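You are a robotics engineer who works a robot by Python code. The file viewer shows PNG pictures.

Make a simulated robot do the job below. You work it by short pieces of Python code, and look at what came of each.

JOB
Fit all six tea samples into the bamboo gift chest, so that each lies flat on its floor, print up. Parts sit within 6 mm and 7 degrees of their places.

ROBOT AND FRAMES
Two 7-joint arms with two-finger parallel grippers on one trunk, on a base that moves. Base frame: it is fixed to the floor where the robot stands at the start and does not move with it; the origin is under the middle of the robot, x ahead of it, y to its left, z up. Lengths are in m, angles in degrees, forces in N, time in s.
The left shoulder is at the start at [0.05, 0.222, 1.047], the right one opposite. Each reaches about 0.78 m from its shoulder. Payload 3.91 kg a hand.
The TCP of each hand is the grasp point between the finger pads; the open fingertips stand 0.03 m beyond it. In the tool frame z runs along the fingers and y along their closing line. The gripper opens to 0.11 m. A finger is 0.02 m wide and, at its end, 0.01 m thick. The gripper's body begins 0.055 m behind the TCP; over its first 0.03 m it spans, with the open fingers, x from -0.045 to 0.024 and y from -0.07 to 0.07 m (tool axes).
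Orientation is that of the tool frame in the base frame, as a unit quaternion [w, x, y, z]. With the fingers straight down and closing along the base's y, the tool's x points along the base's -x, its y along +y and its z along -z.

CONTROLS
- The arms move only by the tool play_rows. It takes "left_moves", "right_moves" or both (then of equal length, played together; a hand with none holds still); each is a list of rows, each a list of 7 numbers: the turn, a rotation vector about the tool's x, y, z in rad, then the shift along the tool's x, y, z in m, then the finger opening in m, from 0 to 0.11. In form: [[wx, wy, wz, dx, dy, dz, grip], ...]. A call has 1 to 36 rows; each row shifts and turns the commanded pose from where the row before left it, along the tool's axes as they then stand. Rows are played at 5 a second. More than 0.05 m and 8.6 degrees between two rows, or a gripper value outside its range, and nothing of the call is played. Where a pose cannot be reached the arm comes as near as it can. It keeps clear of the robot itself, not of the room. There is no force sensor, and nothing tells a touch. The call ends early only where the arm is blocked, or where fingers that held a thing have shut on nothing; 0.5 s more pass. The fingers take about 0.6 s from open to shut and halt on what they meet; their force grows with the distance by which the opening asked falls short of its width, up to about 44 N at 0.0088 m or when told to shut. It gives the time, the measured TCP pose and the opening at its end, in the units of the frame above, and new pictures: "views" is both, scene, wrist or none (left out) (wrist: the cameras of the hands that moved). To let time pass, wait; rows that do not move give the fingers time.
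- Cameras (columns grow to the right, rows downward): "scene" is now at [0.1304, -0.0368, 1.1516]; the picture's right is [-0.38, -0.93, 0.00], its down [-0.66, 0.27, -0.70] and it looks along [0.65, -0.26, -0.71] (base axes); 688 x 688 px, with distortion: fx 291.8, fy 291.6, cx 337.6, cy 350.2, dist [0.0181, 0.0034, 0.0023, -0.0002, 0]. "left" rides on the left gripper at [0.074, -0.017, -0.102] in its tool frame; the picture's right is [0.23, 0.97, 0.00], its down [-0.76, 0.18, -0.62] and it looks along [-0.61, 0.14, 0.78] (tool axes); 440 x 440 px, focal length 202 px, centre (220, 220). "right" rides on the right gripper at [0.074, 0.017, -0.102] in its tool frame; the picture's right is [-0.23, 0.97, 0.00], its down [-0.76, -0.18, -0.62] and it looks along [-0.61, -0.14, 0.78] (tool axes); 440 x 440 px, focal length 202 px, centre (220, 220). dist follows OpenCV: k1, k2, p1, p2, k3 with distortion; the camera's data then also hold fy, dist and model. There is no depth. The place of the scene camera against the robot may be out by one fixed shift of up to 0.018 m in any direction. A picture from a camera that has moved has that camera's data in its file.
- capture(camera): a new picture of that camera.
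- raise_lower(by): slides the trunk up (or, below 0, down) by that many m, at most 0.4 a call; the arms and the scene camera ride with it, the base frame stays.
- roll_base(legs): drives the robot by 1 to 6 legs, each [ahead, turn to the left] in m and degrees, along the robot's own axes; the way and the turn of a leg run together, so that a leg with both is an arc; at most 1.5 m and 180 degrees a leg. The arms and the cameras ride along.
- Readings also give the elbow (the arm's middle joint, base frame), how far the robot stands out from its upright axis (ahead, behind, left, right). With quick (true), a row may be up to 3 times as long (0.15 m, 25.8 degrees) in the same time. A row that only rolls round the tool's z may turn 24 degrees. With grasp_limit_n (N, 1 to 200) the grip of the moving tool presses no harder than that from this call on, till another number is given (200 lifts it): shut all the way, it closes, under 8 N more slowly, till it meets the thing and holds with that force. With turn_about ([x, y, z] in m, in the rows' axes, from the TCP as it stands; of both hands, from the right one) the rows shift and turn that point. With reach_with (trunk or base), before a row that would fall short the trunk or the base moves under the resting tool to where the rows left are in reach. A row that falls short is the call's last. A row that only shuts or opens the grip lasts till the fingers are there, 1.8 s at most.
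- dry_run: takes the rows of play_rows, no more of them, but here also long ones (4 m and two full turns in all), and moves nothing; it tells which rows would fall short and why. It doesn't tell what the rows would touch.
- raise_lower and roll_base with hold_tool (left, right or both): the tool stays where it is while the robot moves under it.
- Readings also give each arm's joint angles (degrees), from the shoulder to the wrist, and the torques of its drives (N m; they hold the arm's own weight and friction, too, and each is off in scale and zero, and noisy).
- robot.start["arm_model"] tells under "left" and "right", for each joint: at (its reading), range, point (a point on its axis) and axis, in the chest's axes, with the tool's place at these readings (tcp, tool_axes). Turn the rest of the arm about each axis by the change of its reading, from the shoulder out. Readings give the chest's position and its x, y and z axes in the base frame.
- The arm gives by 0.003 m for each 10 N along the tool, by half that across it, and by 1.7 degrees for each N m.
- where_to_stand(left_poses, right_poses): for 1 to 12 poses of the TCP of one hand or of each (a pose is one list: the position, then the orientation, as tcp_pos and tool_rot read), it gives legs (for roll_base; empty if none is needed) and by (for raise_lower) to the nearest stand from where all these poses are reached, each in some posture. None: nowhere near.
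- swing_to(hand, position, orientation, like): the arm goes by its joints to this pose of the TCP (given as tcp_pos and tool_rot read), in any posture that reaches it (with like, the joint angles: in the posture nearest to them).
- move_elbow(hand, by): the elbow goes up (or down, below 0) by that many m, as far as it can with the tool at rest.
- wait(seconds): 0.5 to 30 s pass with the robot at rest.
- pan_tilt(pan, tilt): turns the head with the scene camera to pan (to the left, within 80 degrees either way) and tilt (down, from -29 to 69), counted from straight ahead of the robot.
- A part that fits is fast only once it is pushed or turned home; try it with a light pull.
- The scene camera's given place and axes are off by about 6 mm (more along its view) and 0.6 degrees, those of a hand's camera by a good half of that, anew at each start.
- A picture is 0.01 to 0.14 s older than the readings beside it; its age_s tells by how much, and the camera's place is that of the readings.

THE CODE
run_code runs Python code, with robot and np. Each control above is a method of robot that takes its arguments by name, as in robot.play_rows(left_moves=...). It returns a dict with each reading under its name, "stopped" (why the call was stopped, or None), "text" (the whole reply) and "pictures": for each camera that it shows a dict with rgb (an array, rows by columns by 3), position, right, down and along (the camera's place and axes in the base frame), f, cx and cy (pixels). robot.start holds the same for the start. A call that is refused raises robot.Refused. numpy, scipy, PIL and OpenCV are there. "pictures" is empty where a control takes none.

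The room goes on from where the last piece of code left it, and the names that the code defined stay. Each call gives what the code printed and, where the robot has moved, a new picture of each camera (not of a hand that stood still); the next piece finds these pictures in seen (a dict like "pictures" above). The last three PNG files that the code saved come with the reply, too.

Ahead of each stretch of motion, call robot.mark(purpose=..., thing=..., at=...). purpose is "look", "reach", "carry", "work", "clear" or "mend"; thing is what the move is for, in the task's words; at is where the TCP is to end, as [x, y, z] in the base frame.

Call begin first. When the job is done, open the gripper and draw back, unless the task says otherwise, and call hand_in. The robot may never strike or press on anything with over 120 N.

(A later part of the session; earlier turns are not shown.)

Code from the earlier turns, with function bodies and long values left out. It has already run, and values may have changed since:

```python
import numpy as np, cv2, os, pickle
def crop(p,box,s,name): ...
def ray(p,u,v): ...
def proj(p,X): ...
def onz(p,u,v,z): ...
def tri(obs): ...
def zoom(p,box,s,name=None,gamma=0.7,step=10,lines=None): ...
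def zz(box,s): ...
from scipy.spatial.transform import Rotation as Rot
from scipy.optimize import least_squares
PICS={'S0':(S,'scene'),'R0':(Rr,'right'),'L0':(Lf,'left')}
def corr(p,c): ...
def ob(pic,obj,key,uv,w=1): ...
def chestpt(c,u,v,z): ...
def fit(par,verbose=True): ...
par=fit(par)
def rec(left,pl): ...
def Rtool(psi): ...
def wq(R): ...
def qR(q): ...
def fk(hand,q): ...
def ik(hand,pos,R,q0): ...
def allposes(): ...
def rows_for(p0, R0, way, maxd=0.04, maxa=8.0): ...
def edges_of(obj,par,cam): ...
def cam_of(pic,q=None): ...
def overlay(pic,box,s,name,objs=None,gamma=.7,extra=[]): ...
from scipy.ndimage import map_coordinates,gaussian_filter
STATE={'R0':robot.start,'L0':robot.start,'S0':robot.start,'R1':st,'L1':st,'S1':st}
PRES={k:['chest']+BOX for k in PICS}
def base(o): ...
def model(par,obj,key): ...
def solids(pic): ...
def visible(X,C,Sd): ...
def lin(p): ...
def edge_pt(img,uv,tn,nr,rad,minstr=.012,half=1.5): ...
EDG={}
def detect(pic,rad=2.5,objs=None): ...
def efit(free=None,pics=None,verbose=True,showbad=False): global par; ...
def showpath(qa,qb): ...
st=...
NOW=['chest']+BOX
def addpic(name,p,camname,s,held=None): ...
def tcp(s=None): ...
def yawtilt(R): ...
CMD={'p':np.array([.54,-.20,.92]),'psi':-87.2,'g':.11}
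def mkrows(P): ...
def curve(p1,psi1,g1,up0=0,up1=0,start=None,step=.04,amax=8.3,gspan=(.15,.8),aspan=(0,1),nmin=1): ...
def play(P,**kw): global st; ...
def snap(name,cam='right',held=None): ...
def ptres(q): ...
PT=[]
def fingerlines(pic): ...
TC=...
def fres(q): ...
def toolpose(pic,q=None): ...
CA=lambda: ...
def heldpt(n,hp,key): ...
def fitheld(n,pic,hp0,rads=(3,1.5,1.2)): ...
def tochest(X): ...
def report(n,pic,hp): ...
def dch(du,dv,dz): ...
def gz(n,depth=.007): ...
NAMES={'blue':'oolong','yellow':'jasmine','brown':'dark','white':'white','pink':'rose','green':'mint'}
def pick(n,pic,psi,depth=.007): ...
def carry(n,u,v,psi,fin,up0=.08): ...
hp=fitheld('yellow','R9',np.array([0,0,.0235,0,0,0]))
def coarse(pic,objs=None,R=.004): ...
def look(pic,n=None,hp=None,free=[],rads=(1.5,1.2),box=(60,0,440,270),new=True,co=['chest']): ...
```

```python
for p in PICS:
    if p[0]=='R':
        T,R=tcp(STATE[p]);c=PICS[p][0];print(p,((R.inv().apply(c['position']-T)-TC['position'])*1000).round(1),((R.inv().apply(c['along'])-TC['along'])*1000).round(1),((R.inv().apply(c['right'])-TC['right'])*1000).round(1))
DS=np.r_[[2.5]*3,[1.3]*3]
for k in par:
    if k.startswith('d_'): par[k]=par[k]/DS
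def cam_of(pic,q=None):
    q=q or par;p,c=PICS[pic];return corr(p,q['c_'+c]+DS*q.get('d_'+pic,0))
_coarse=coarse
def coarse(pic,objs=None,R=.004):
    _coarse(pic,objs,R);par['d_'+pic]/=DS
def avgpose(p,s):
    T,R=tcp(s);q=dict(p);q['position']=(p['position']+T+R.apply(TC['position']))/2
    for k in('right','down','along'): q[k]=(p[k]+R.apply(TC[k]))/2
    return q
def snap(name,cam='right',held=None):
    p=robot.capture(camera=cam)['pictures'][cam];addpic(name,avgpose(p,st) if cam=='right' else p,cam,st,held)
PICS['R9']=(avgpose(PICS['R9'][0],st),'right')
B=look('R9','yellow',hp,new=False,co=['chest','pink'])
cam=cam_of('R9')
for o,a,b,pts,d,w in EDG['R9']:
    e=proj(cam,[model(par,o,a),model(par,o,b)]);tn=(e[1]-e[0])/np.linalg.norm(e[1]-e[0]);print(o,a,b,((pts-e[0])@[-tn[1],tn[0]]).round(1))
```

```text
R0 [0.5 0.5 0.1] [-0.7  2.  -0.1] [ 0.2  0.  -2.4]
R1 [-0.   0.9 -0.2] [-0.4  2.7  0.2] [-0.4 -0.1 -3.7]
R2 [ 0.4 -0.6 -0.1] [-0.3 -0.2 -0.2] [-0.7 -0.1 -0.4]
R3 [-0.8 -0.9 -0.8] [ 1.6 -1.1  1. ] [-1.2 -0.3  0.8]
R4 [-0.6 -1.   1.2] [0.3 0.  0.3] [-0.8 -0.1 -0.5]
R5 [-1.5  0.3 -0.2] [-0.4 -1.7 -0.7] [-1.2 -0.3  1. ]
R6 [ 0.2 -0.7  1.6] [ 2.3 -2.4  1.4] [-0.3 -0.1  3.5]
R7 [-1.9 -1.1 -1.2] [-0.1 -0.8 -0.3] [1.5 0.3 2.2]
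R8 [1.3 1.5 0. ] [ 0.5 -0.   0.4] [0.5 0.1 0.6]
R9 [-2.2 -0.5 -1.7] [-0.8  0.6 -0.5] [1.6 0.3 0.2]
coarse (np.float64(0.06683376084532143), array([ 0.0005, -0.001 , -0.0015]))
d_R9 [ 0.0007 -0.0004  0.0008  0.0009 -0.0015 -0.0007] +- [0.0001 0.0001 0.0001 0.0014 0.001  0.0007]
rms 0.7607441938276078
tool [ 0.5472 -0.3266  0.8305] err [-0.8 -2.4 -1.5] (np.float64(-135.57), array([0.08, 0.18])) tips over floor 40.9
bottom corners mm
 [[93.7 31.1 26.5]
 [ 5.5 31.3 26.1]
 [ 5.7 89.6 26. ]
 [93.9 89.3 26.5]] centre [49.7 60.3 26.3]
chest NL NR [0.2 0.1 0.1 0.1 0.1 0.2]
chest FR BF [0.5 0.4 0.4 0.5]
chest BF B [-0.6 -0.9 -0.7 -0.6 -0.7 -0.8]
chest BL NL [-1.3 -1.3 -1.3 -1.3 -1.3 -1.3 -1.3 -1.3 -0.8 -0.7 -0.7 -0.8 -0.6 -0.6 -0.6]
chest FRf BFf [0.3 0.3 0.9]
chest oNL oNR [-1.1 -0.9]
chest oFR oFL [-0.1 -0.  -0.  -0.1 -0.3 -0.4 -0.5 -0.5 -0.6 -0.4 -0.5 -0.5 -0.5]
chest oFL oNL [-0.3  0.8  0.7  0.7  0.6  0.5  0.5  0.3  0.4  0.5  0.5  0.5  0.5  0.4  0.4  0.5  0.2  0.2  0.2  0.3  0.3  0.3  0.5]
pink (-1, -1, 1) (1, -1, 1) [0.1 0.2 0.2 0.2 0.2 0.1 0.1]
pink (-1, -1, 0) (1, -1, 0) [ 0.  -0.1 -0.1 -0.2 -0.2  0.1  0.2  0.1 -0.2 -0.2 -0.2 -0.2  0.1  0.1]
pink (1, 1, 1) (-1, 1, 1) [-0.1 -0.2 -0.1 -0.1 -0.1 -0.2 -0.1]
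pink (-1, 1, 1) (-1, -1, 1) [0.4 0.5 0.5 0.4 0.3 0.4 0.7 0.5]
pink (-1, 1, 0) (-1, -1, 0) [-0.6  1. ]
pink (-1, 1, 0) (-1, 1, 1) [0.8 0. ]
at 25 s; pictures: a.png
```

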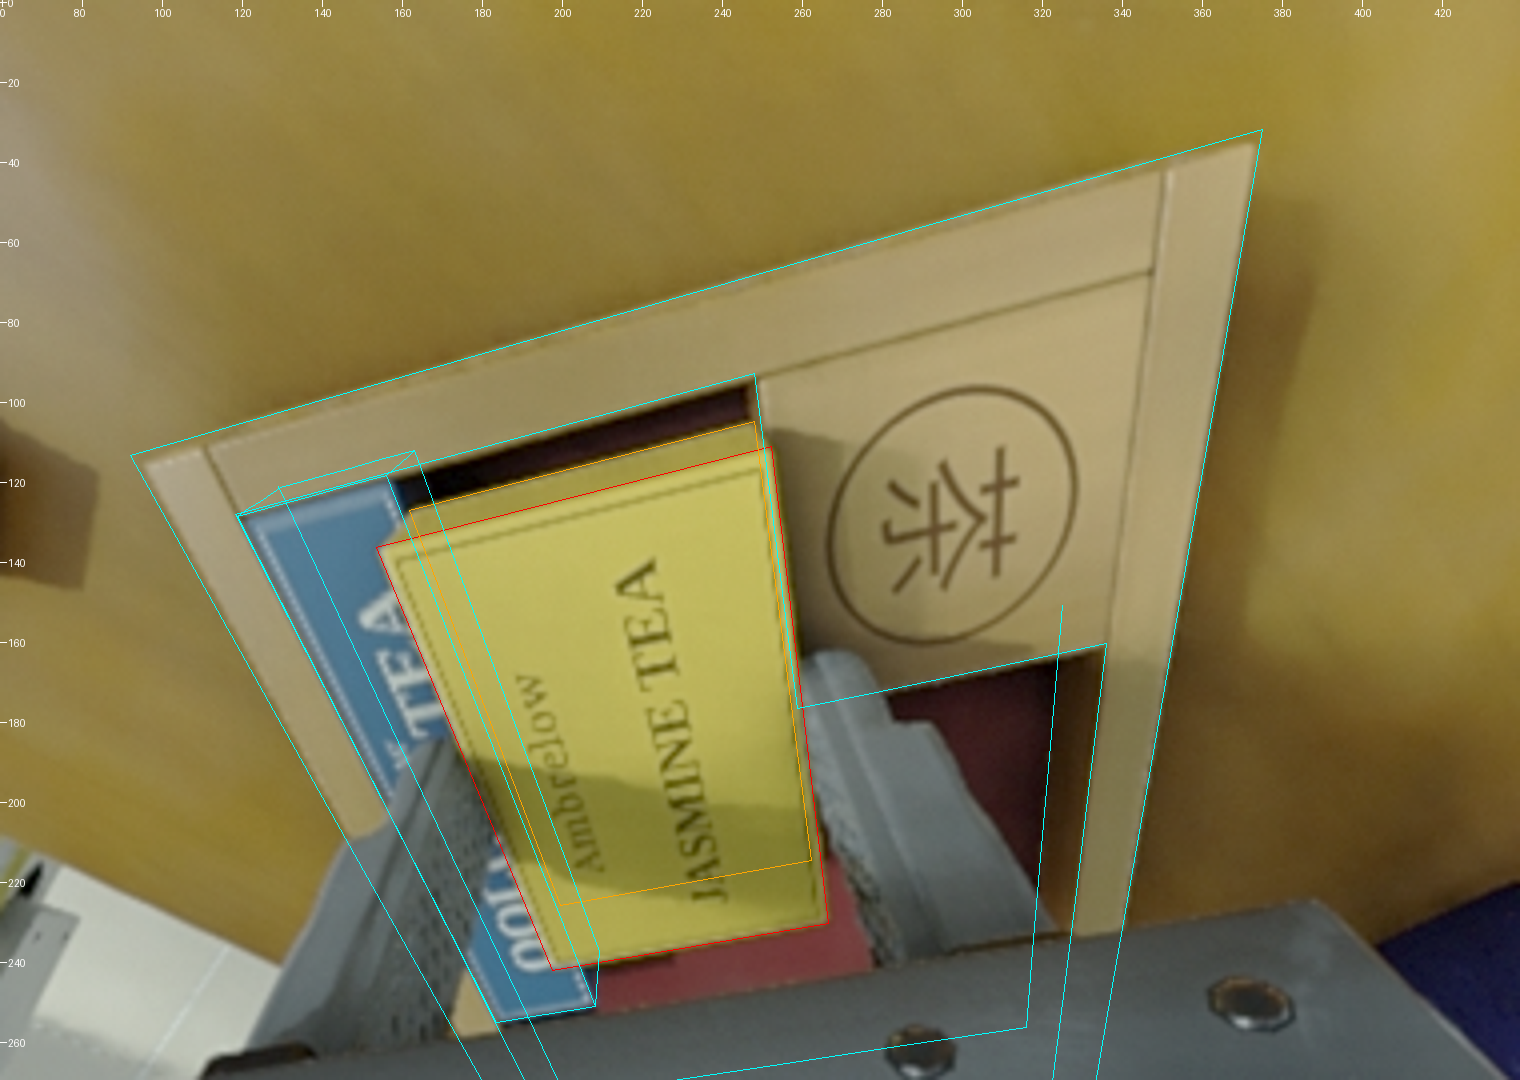

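```python
_model1=model
def model(par,obj,key):
    if obj=='chest' and key=='FL': c=par['chest'];return chestpt(c,0,c[4],c[8])
    return _model1(par,obj,key)
Z=zz((60,0),4)
def manual(pic,pts,n=None,hp=None,skip=[],objs=['chest'],free=[],box=(60,0,440,270)):
    global PT
    Zf=zz(box,4)
    PT=[(pic,*(k if isinstance(k,tuple) else ('chest',k)),Zf(*v)) for k,v in pts.items()];EDG[pic]=[]
    efit(['d_'+pic],[pic],verbose=False);print('pt res',(ptres(par)*.5).round(1));
    if n: report(n,pic,hp)
    for r in (1.0,.9):
        detect(pic,r,objs=objs+free);EDG[pic]=[e for e in EDG[pic] if (e[1],e[2]) not in skip]
        efit(['d_'+pic]+free,[p for p in EDG if p==pic or any(f in PRES[p] for f in free)],verbose=2 if r<1 else False)
    PT=[];L=[];B=None
    if n: L,B=report(n,pic,hp)
    overlay(pic,box,4,'a.png',objs=PRES[pic],extra=L);cam=cam_of(pic)
    for o,a,b,pts,d,w in EDG[pic]:
        e=proj(cam,[model(par,o,a),model(par,o,b)]);tn=(e[1]-e[0])/np.linalg.norm(e[1]-e[0]);print(o,a,b,len(pts),np.median((pts-e[0])@[-tn[1],tn[0]]).round(1))
    return B
B=manual('R9',{'oNL':(144,465),'NL':(243,518),'oFL':(1256,141),'FL':(1153,270),'BL':(757,379),'BF':(1107,647)},'yellow',hp,skip=[('oFL','oNL'),('NL','NR')])
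```

```text
pt res [-0.6 -0.8  0.6  0.3  0.5 -0.3 -0.5  0.8  0.3  0.2 -0.3 -0.4]
tool [ 0.5476 -0.3252  0.832 ] err [-0.4 -0.9 -0. ] (np.float64(-135.65), array([0.12, 0.06])) tips over floor 42.3
bottom corners mm
 [[92.4 30.4 27.9]
 [ 4.2 30.8 27.4]
 [ 4.5 89.  27.5]
 [92.7 88.6 28. ]] centre [48.5 59.7 27.7]
d_R9 [ 0.0003 -0.0004  0.0002  0.0019 -0.0015  0.0009] +- [0.0001 0.0001 0.0001 0.0013 0.0012 0.0009]
rms 0.6988943348903218
tool [ 0.5476 -0.3253  0.8316] err [-0.4 -1.1 -0.4] (np.float64(-135.66), array([0.18, 0.15])) tips over floor 42.0
bottom corners mm
 [[92.4 30.4 27.5]
 [ 4.3 30.8 27.2]
 [ 4.6 89.  27.2]
 [92.7 88.6 27.6]] centre [48.5 59.7 27.4]
chest FR BF 4 0.4
chest BF B 6 -0.2
chest BL NL 24 0.4
chest FRf BFf 3 0.2
chest oNL oNR 7 -0.0
chest oFR oFL 13 -0.1
at 25 s; pictures: a.png
```

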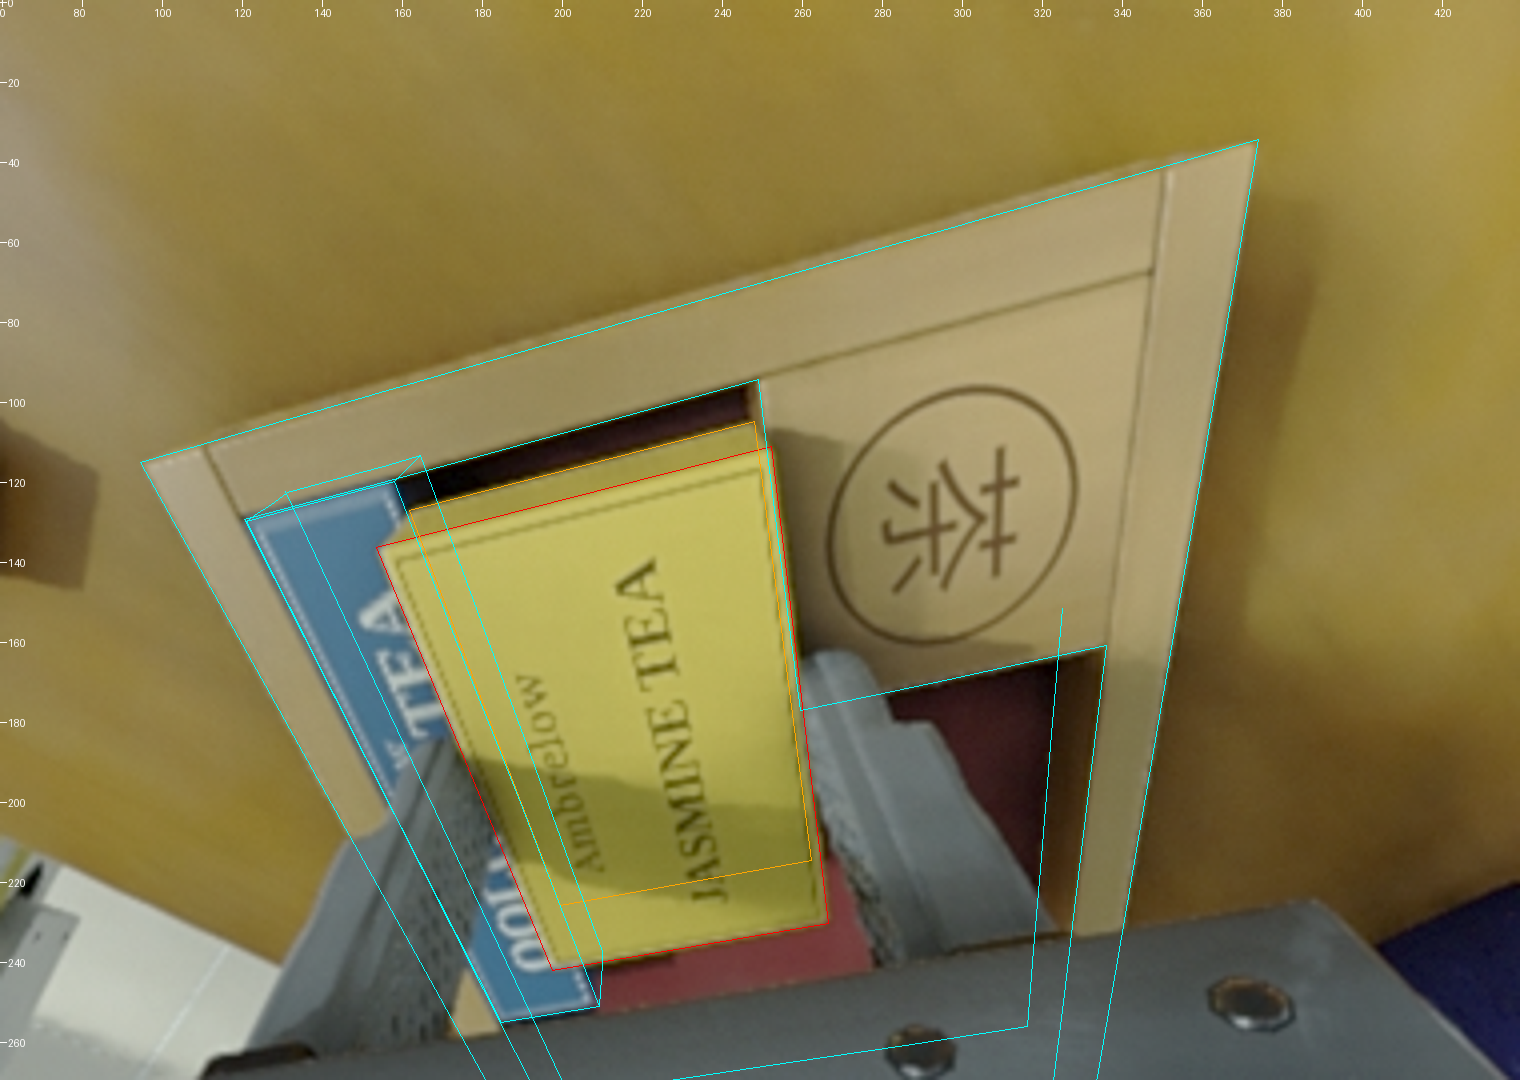

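```python
p=CMD['p'].copy();ps=CMD['psi']+.22
play([[*(p+dch(-1.2,0,-9)),ps,0],[*(p+dch(-2.4,-.4,-16.5)),ps,0],[*(p+dch(-3.6,-1.3,-19.2)),ps,0]])
snap('R10');hp=fitheld('yellow','R10',hp);zoom(PICS['R10'][0],(60,0,440,270),4,'a.png',step=20)
```

```text
t 25.5 stopped None tcp [ 0.5484 -0.3212  0.8127] cmd [ 0.5496 -0.3208  0.8128] -135.15 (np.float64(-135.08), array([ 0.04, -0.11])) grip 0.0578 q [93.8, 78.4, -103.3, 123.3, -94.8, 81.4, 0.3]
held [-0.6 -0.1 22.4] [-0.07 -0.62  0.06] rms 0.14 [19, 30, 14]
at 26 s; pictures: scene, right, a.png
```

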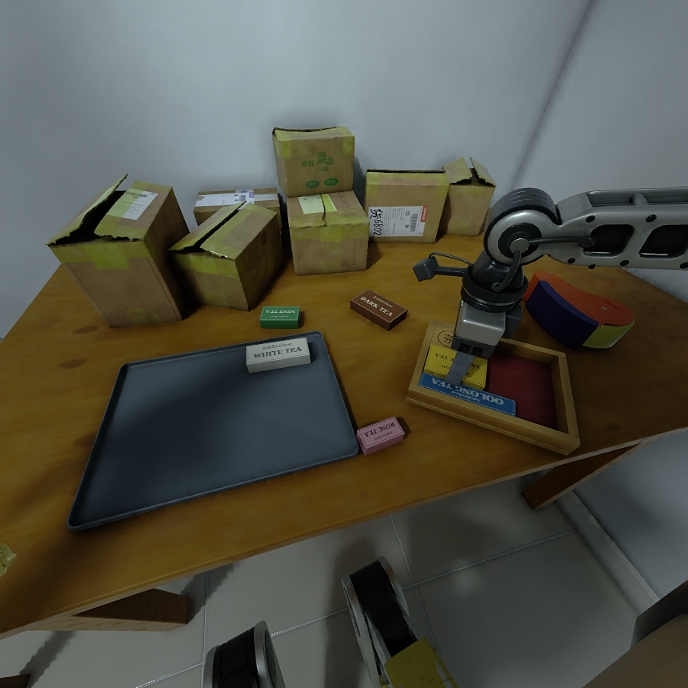

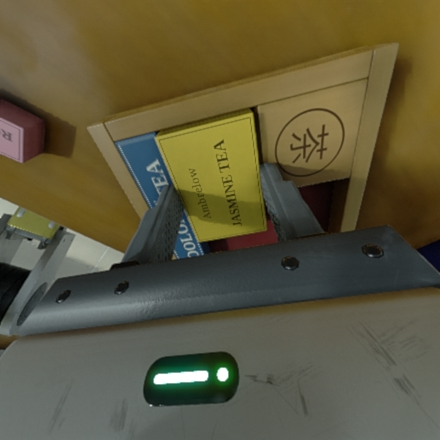

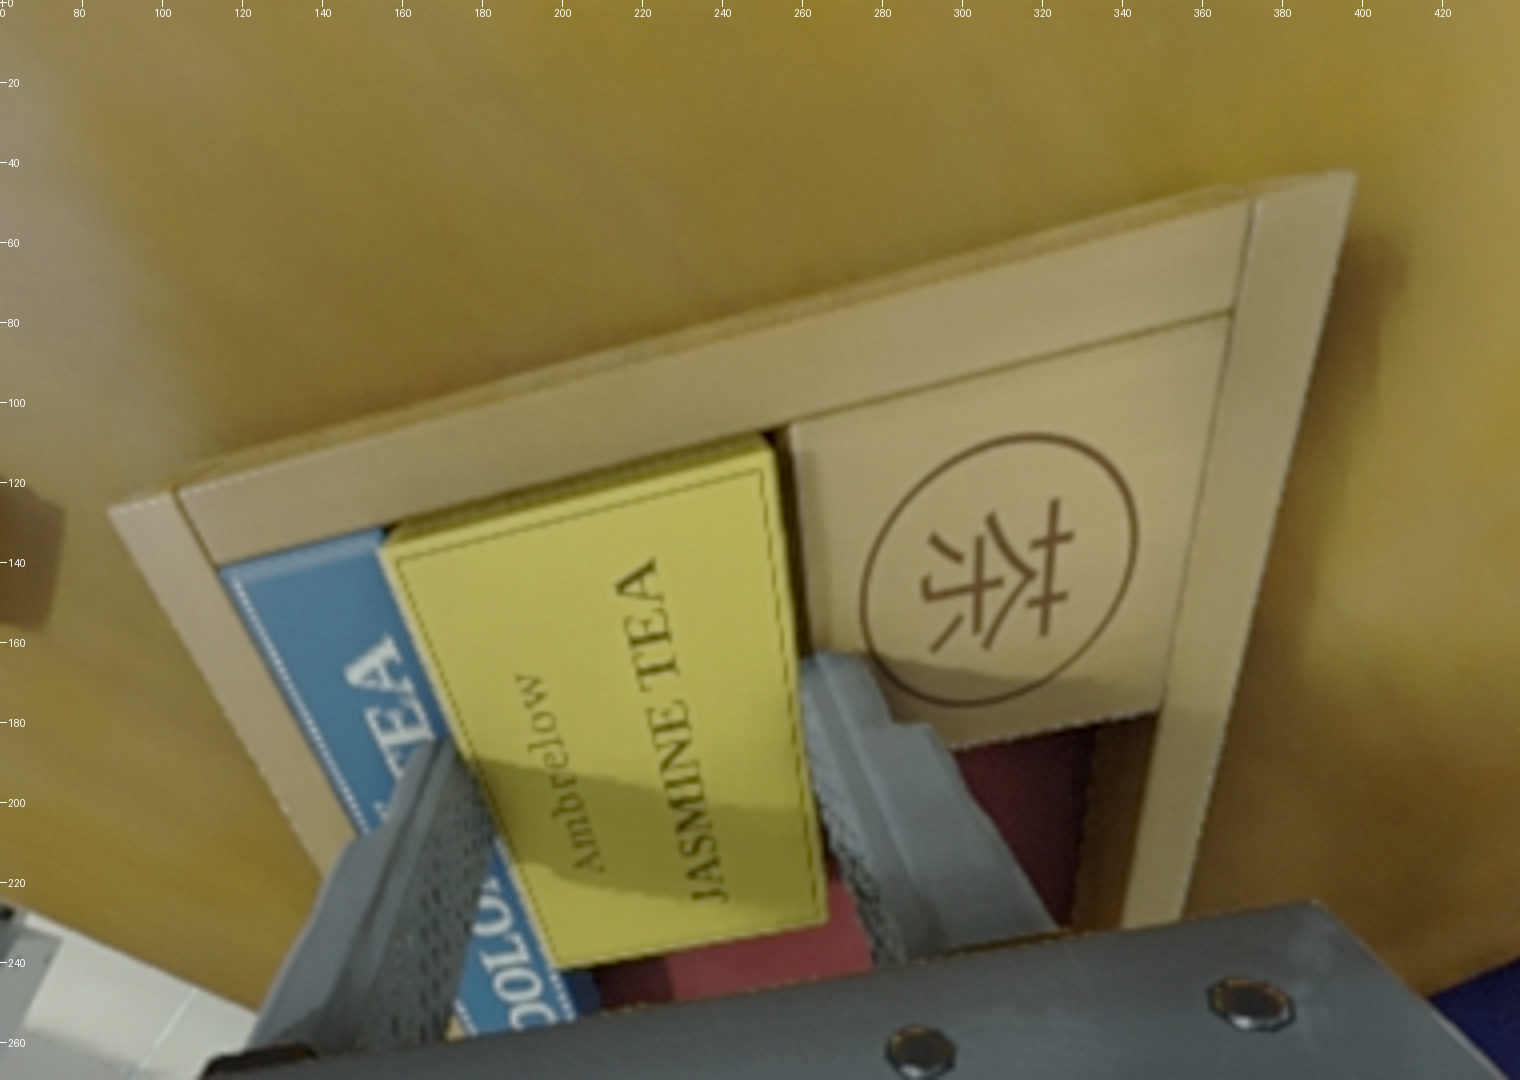

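```python
def release(n,uv,ang,pic):
    robot.mark(purpose="clear",thing=NAMES[n]+" tea sample",at=[float(x) for x in CMD['p']])
    play([[*CMD['p'],CMD['psi'],par[n][4]+.012]])
    par[n+'@in']=np.array([*uv,ang]);NOW.append(n+'@in');snap(pic)
def approach(n,psi,pic,up0=.07):
    robot.mark(purpose="reach",thing=NAMES[n]+" tea sample",at=[float(x) for x in [*par[n][:2],gz(n)]])
    play(curve([*par[n][:2],gz(n)+.033],psi,par[n][4]+.02,up0=up0,up1=.05,step=.045,aspan=(.08,1)))
    look(pic,co=[n])
release('yellow',(.0447,.058),0,'R11')
approach('brown',np.degrees(par['brown'][2])-180,'R12')
zoom(PICS['R11'][0],(60,0,440,270),4,'b.png',step=20)
```

```text
t 26.1 stopped None tcp [ 0.5484 -0.3213  0.8128] cmd [ 0.5496 -0.3208  0.8128] -135.15 (np.float64(-135.08), array([ 0.04, -0.11])) grip 0.0706 q [93.8, 78.4, -103.3, 123.3, -94.8, 81.4, 0.3]
t 27.8 stopped None tcp [ 0.7489 -0.2931  0.8294] cmd [ 0.7488 -0.2934  0.8273] -157.34 (np.float64(-157.51), array([-0.16,  0.2 ])) grip 0.0778 q [92.2, 42.7, -99.2, 70.6, -85.6, 83.3, 5.1]
coarse (np.float64(0.07412894402285533), array([0.0025, 0.001 , 0.002 ]))
d_R12 [-0.      0.0004 -0.0022  0.0001 -0.0002  0.    ] +- [0.0001 0.0002 0.0001 0.0014 0.0014 0.0014]
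rms 0.631212999265508
tool [ 0.7516 -0.2926  0.8343] err [2.8 0.8 7. ] (np.float64(-157.5), array([-0.09,  0.25]))
at 28 s; pictures: scene, right, a.png, b.png
```

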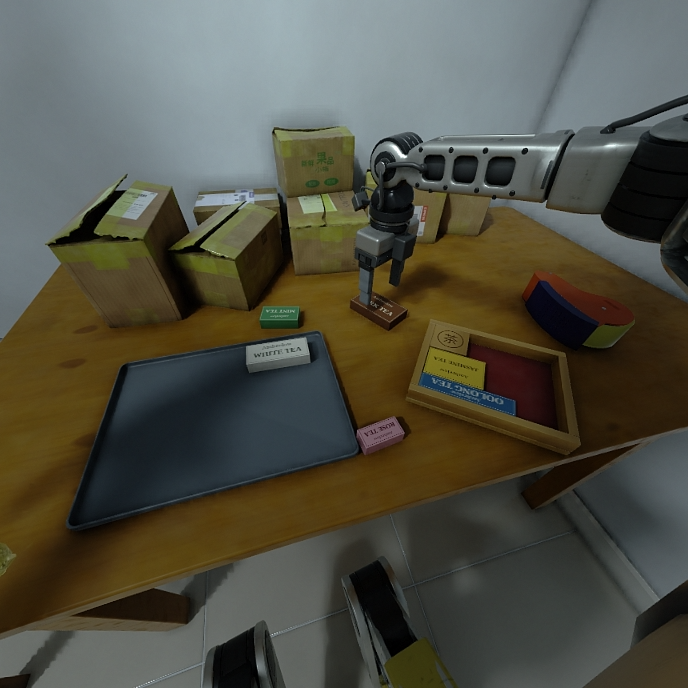

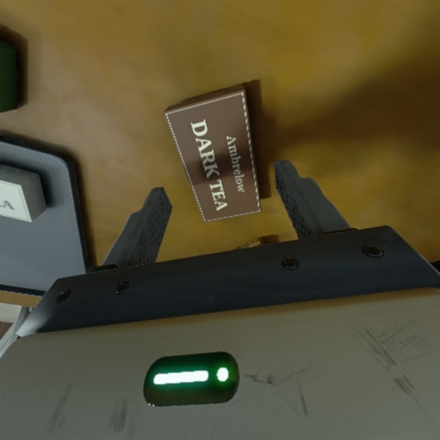

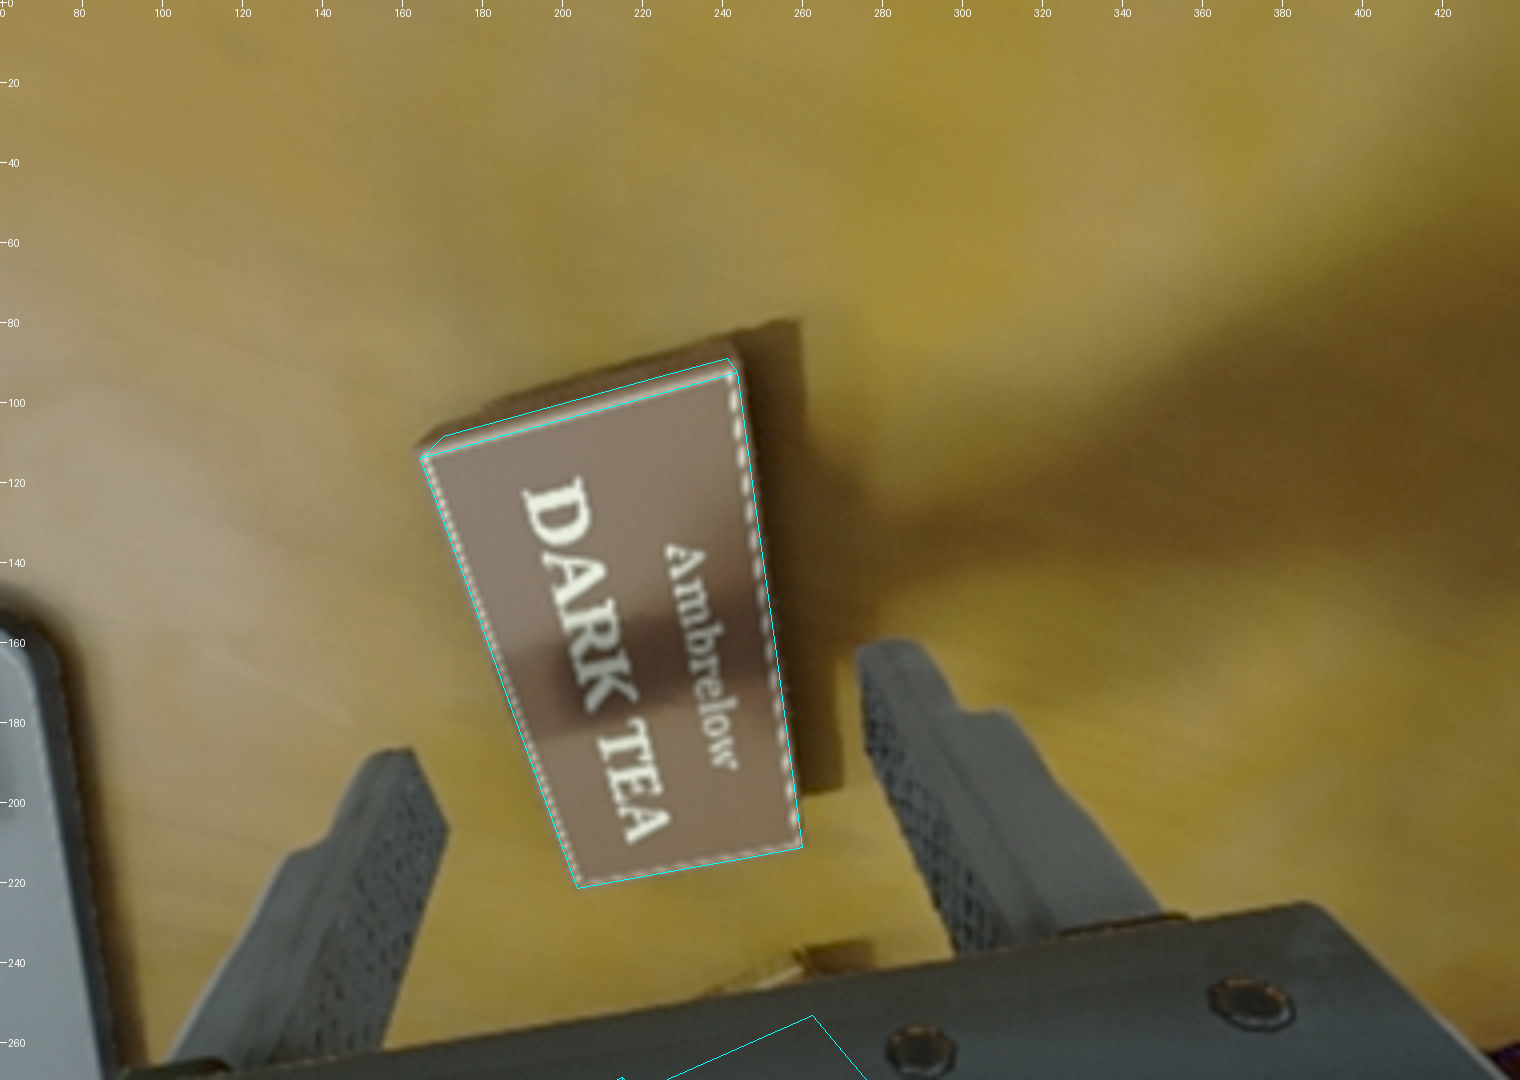

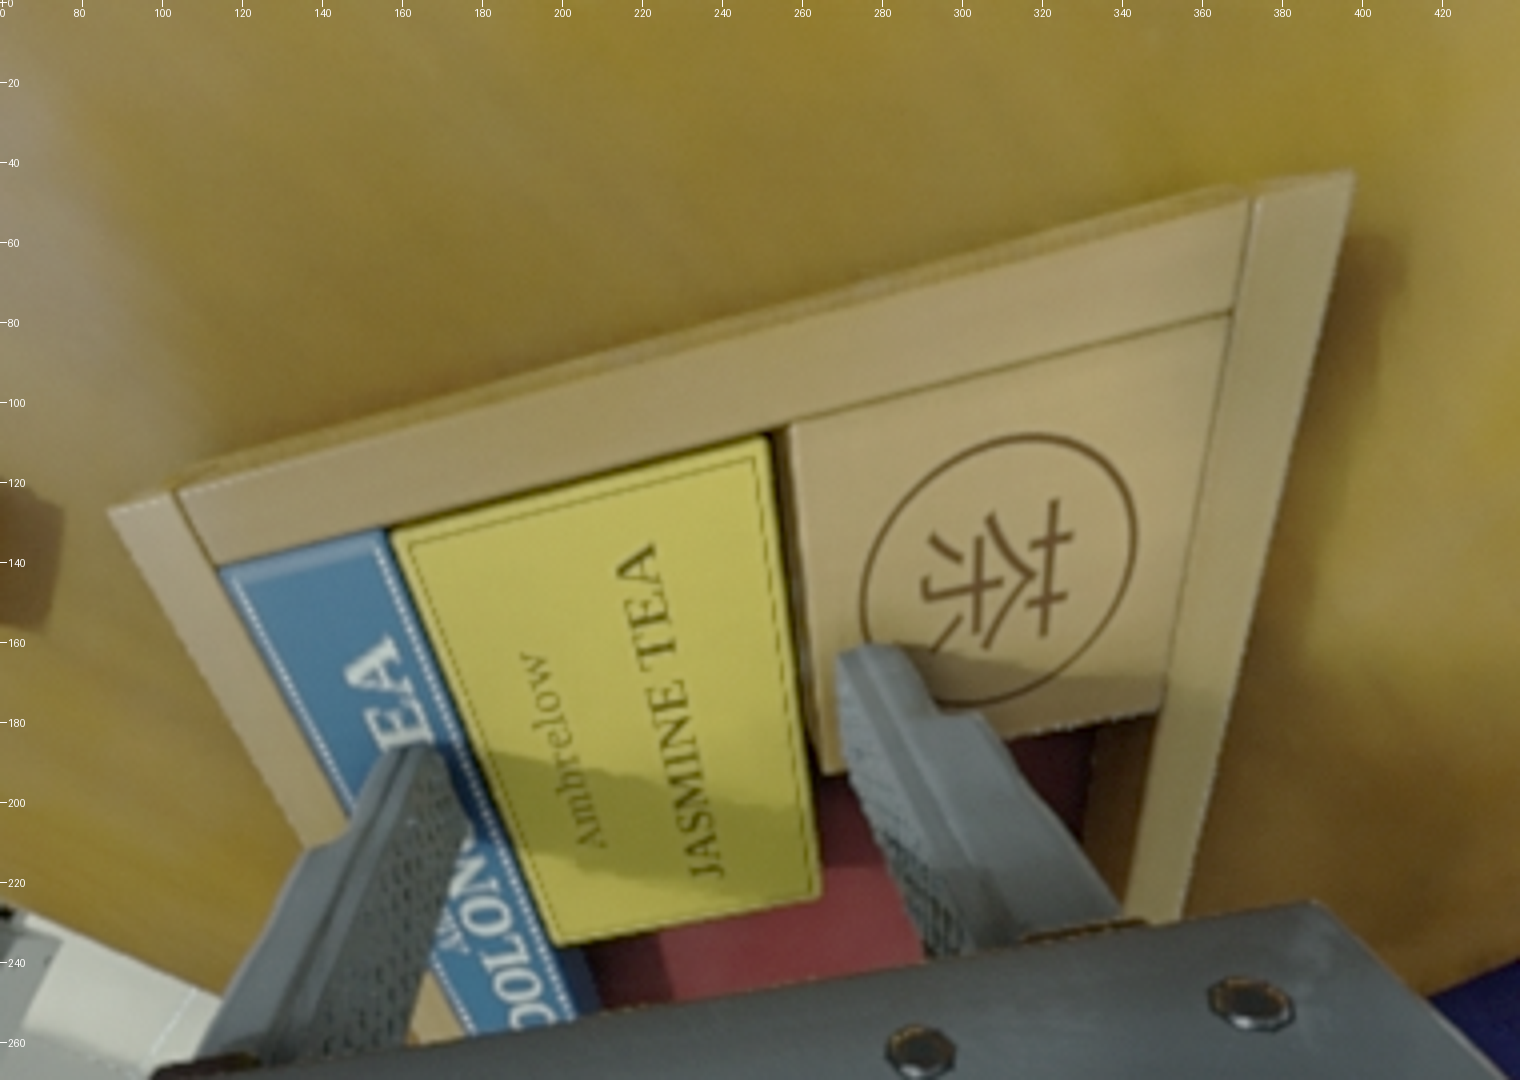

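```python
par['d_R12']=np.zeros(6);EDG['R12']=[]
cam=cam_of('R12');zb=model(par,'brown',(0,0,1))[2];b=par['brown']
for xy in [(428,456),(733,372),(797,845),(582,884)]:
    X=onz(cam,*Z(*xy),zb);print((Rot.from_euler('z',-b[2]).apply(X-[b[0],b[1],zb])*1000).round(1))
print(toolpose('R12')[0]-CMD['p'])
overlay('R12',(140,70,290,240),7,'a.png',objs=['brown'])
c=corr(TC,par['c_right'])
for xy in [(398,560),(762,470),(819,914),(560,962)]: print((onz(c,*Z(*xy),.023)*1000).round(1))
```

```text
[49.6 26.9  0. ]
[ 49.8 -27.4   0. ]
[-49.6 -26.9   0. ]
[-49.4  26.8   0. ]
[0.00012849 0.00030236 0.0022208 ]
[ 41.8 -26.6  23. ]
[41.7 27.4 23. ]
[-41.3  27.5  23. ]
[-42.3 -26.8  23. ]
at 28 s; pictures: a.png
```

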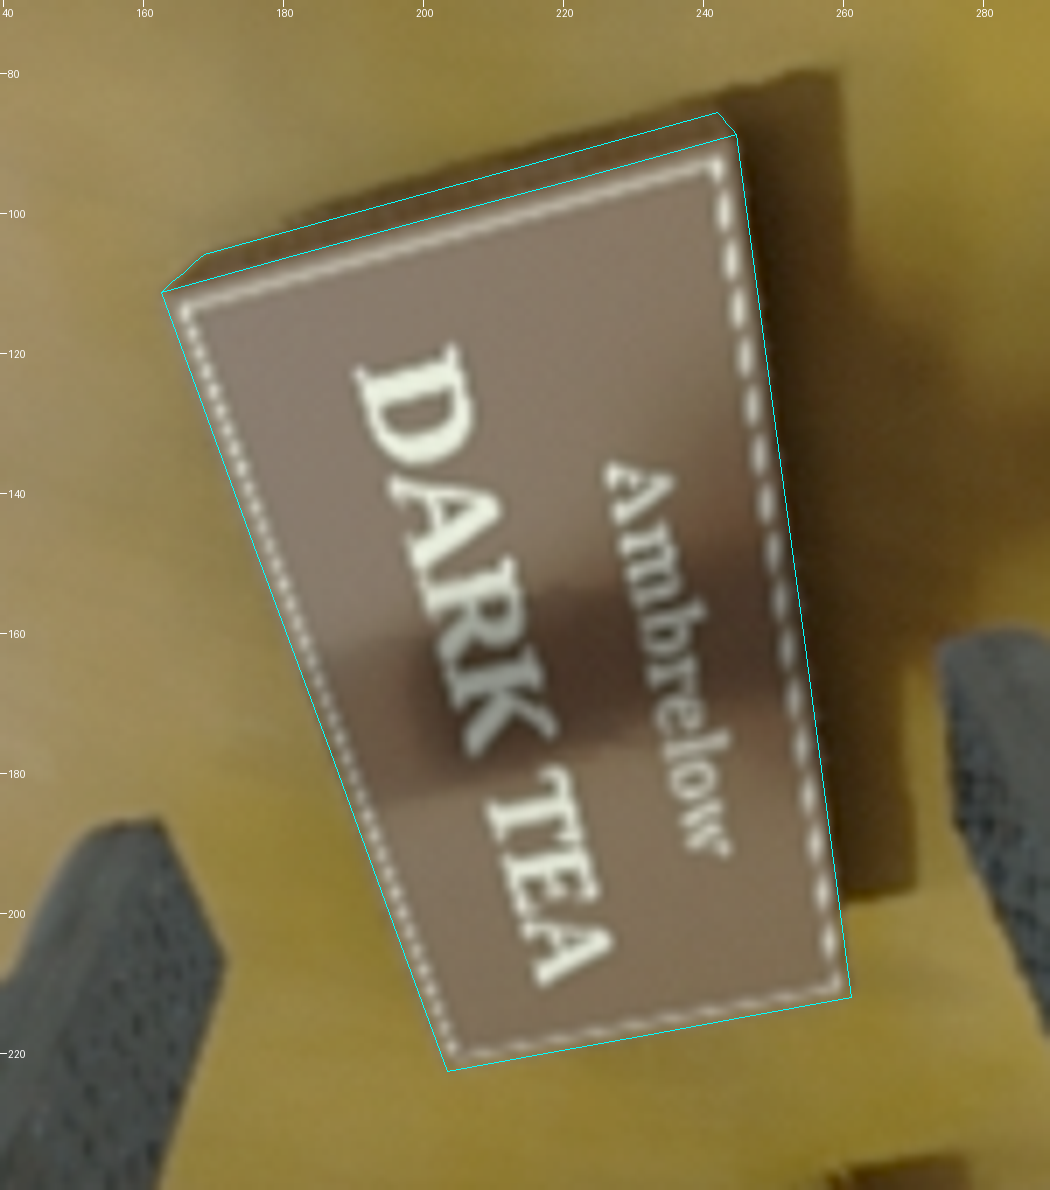

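```python
pick('brown','R12',np.degrees(par['brown'][2])-180)
carry('brown',.1645,.0555,CA()+90,(.166,.052),up0=.09)
snap('R13',held=(-.054,.054,-.031,.031,.022,.045));zoom(PICS['R13'][0],(60,0,440,270),4,'a.png',step=20)
```

```text
t 29.8 stopped None tcp [ 0.7485 -0.2939  0.7925] cmd [ 0.7487 -0.2936  0.7927] -157.34 (np.float64(-157.4), array([-0.16,  0.2 ])) grip 0.0577 q [89.3, 42.0, -101.8, 69.7, -85.9, 78.3, 4.7]
t 33.1 stopped None tcp [ 0.4603 -0.4026  0.8313] cmd [ 0.4621 -0.4038  0.832 ] -45.37 (np.float64(-45.03), array([0.04, 0.11])) grip 0.0577 q [97.9, 105.8, -102.2, 132.0, -94.6, 87.9, -108.2]
at 33 s; pictures: scene, right, a.png
```

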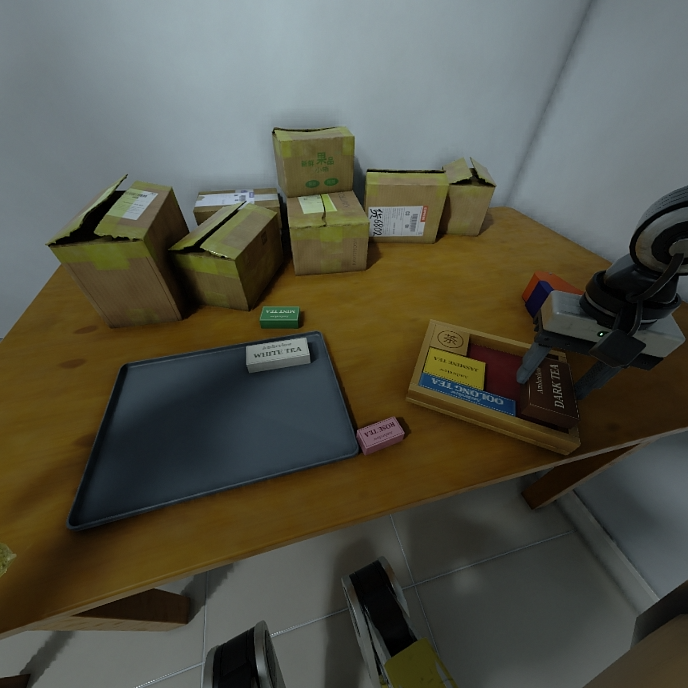

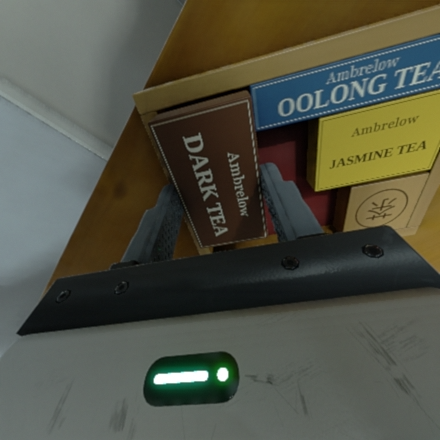

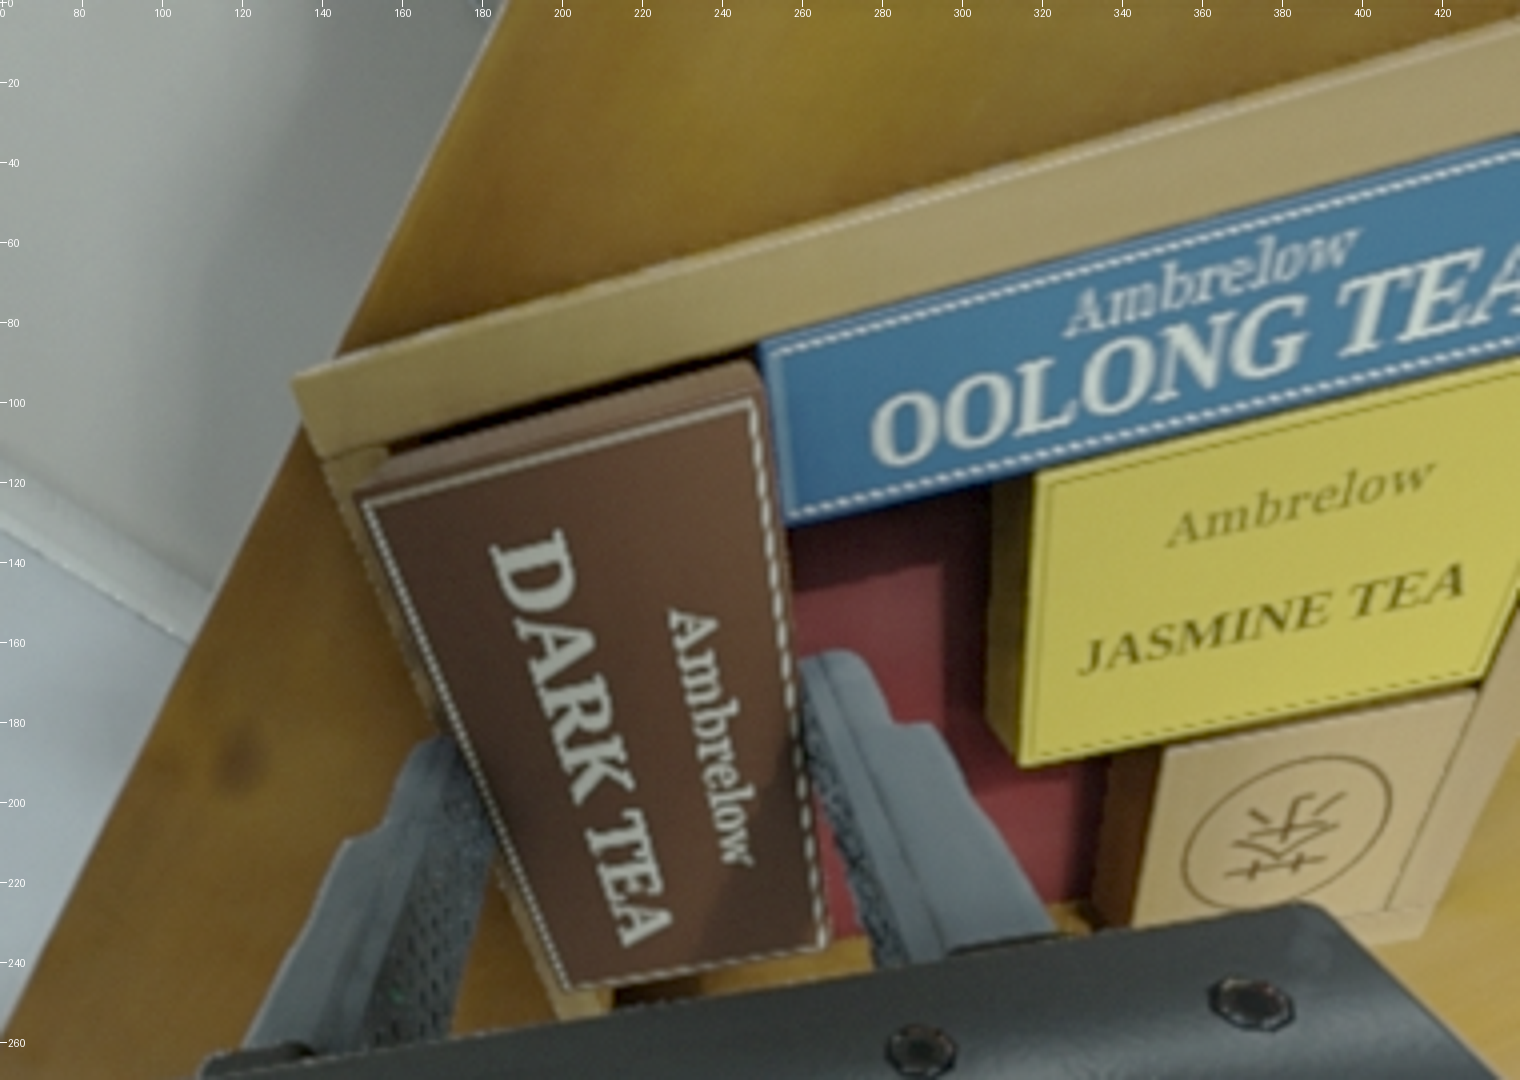

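```python
def heldman(n,pts,z0=.023):
    c=corr(TC,par['c_right']);a,b=1-.004/par[n][3],1-.004/par[n][4]
    ks=[(a,-b,1),(a,b,1),(-a,b,1),(-a,-b,1)];h0=np.array([0,0,z0,0,0,0])
    s=least_squares(lambda h:np.concatenate([(proj(c,heldpt(n,h,k))[0]-Z(*p))/.4 for k,p in zip(ks,pts) if p]+[(h-h0)/[.002,.0006,.001,.008,.01,.01]]),h0,x_scale=.01)
    print('held',(s.x[:3]*1000).round(1),np.degrees(s.x[3:]).round(2),(s.fun[:-6]*.4).round(1));return s.x
def meas(pic,pts,z=None):
    for p in pts: print(p,(tochest(onz(cam_of(pic),*Z(*p),z or par['chest'][9]+par['h'][0]))[0]*1000).round(1))
hp=heldman('brown',[(363,500),(749,402),(823,944),(569,988)],.0215)
B=manual('R13',{'oNR':(292,379),'NR':(387,446),'B':(1170,747),'BL':(1480,686),'FL':(1385,908),'oFL':(1421,937)},'brown',hp,skip=[('oNL','oNR')])
meas('R13',[(771,353),(792,516),(1036,474),(1018,768)])
```

```text
held [ 1.1 -0.1 21.4] [-0.1   0.16 -0.26] [ 0.4  0.6  0.1 -0.6 -0.2  0.2 -0.4 -0.1]
pt res [-0.8 -0.2  1.3 -0.8 -0.5  0.5  0.1  0.8 -0.3  0.1  0.1 -0.2]
tool [ 0.4597 -0.4033  0.8319] err [-2.5  0.5 -0.1] (np.float64(-45.37), array([0.09, 0.14])) tips over floor 42.2
bottom corners mm
 [[194.7 103.9  29.1]
 [195.1   0.8  29.4]
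 [137.    0.6  29.7]
 [136.5 103.7  29.4]] centre [165.8  52.2  29.4]
d_R13 [-0.0001  0.0002 -0.0001  0.0002 -0.0024  0.0026] +- [0.0001 0.0001 0.0001 0.0014 0.0012 0.0008]
rms 0.7791936117998673
tool [ 0.4598 -0.4032  0.8321] err [-2.4  0.7  0.1] (np.float64(-45.34), array([0.04, 0.13])) tips over floor 42.4
bottom corners mm
 [[194.5 103.9  29.3]
 [195.    0.8  29.7]
 [136.9   0.5  29.9]
 [136.3 103.6  29.5]] centre [165.7  52.2  29.6]
chest NL NR 14 0.0
chest BF B 4 -0.2
chest B BL 19 0.1
chest BL NL 2 -0.7
chest oNR oFR 6 0.2
(771, 353) [132.1   1.7  21.4]
(792, 516) [131.6  26.5  21.4]
(1036, 474) [90.3 29.1 21.4]
(1018, 768) [90.1 88.2 21.4]
at 33 s; pictures: a.png
```

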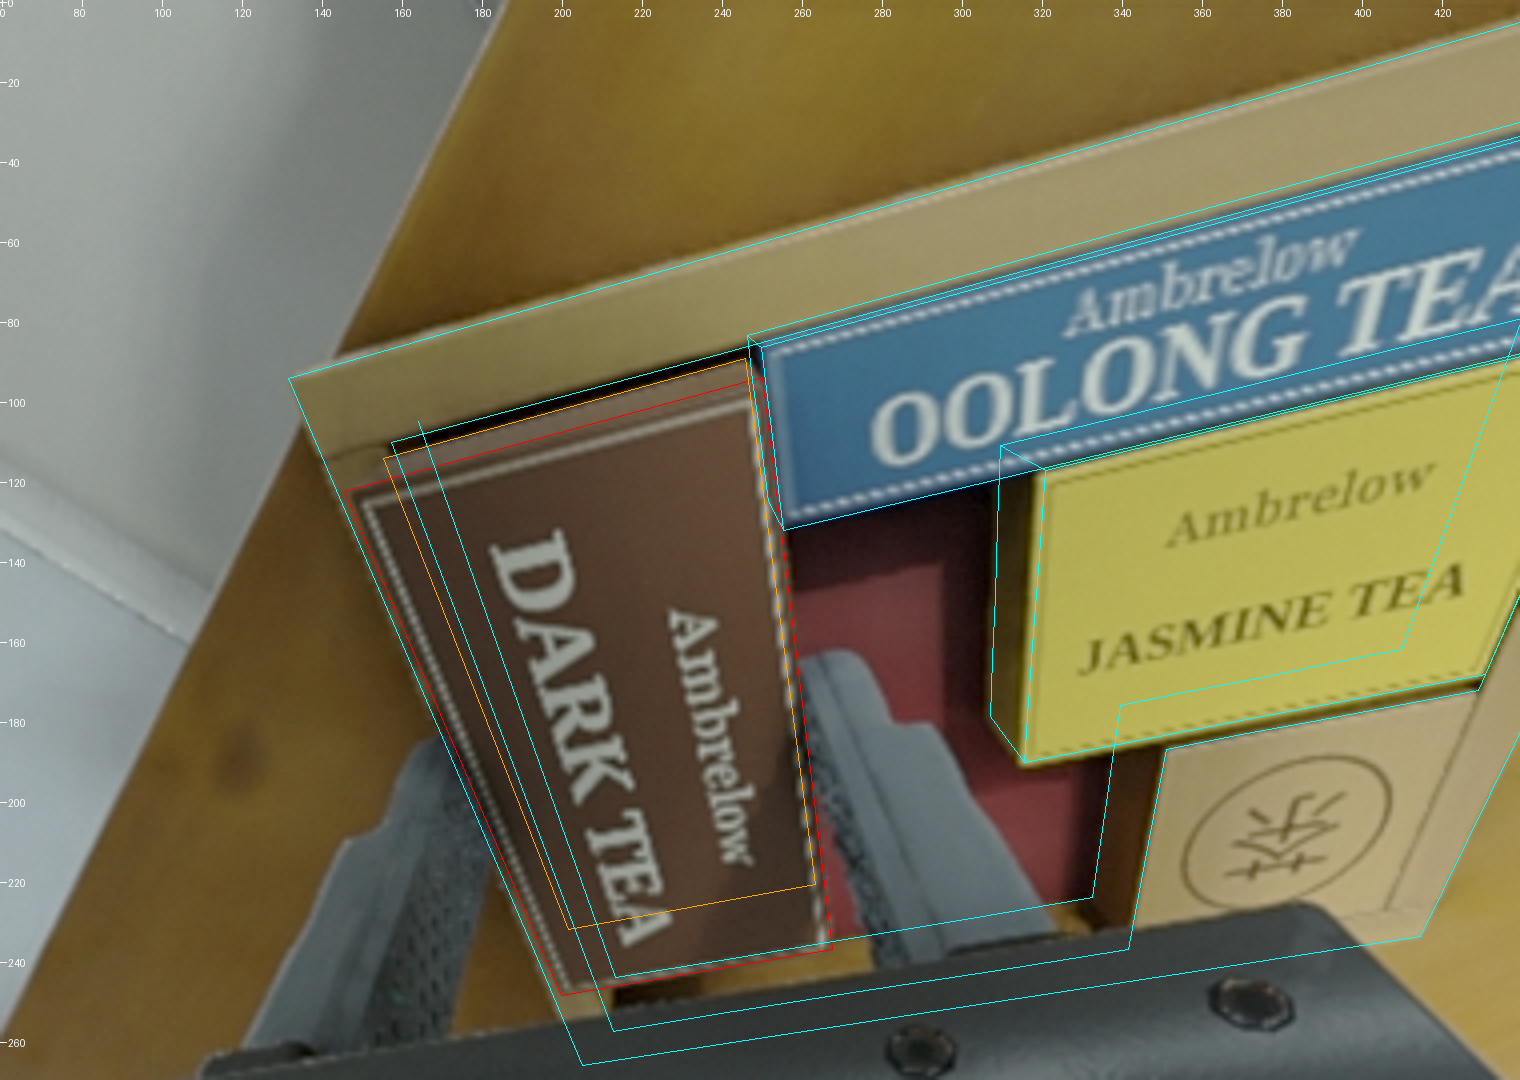

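```python
p=CMD['p'].copy();ps=CMD['psi']-.25
play([[*(p+dch(-1.0,1.6,-6)),ps,0],[*(p+dch(-1.0,1.6,-14)),ps,0],[*(p+dch(.4,-.1,-19.8)),ps,0]])
snap('R14',held=(-.054,.054,-.031,.031,.022,.045));zoom(PICS['R14'][0],(60,0,440,270),4,'a.png',step=20)
```

```text
t 34.1 stopped None tcp [ 0.4609 -0.4045  0.813 ] cmd [ 0.4618 -0.404   0.8122] -45.62 (np.float64(-45.54), array([0.09, 0.21])) grip 0.0577 q [95.6, 105.5, -104.8, 131.3, -97.3, 83.8, -107.9]
at 34 s; pictures: scene, right, a.png
```

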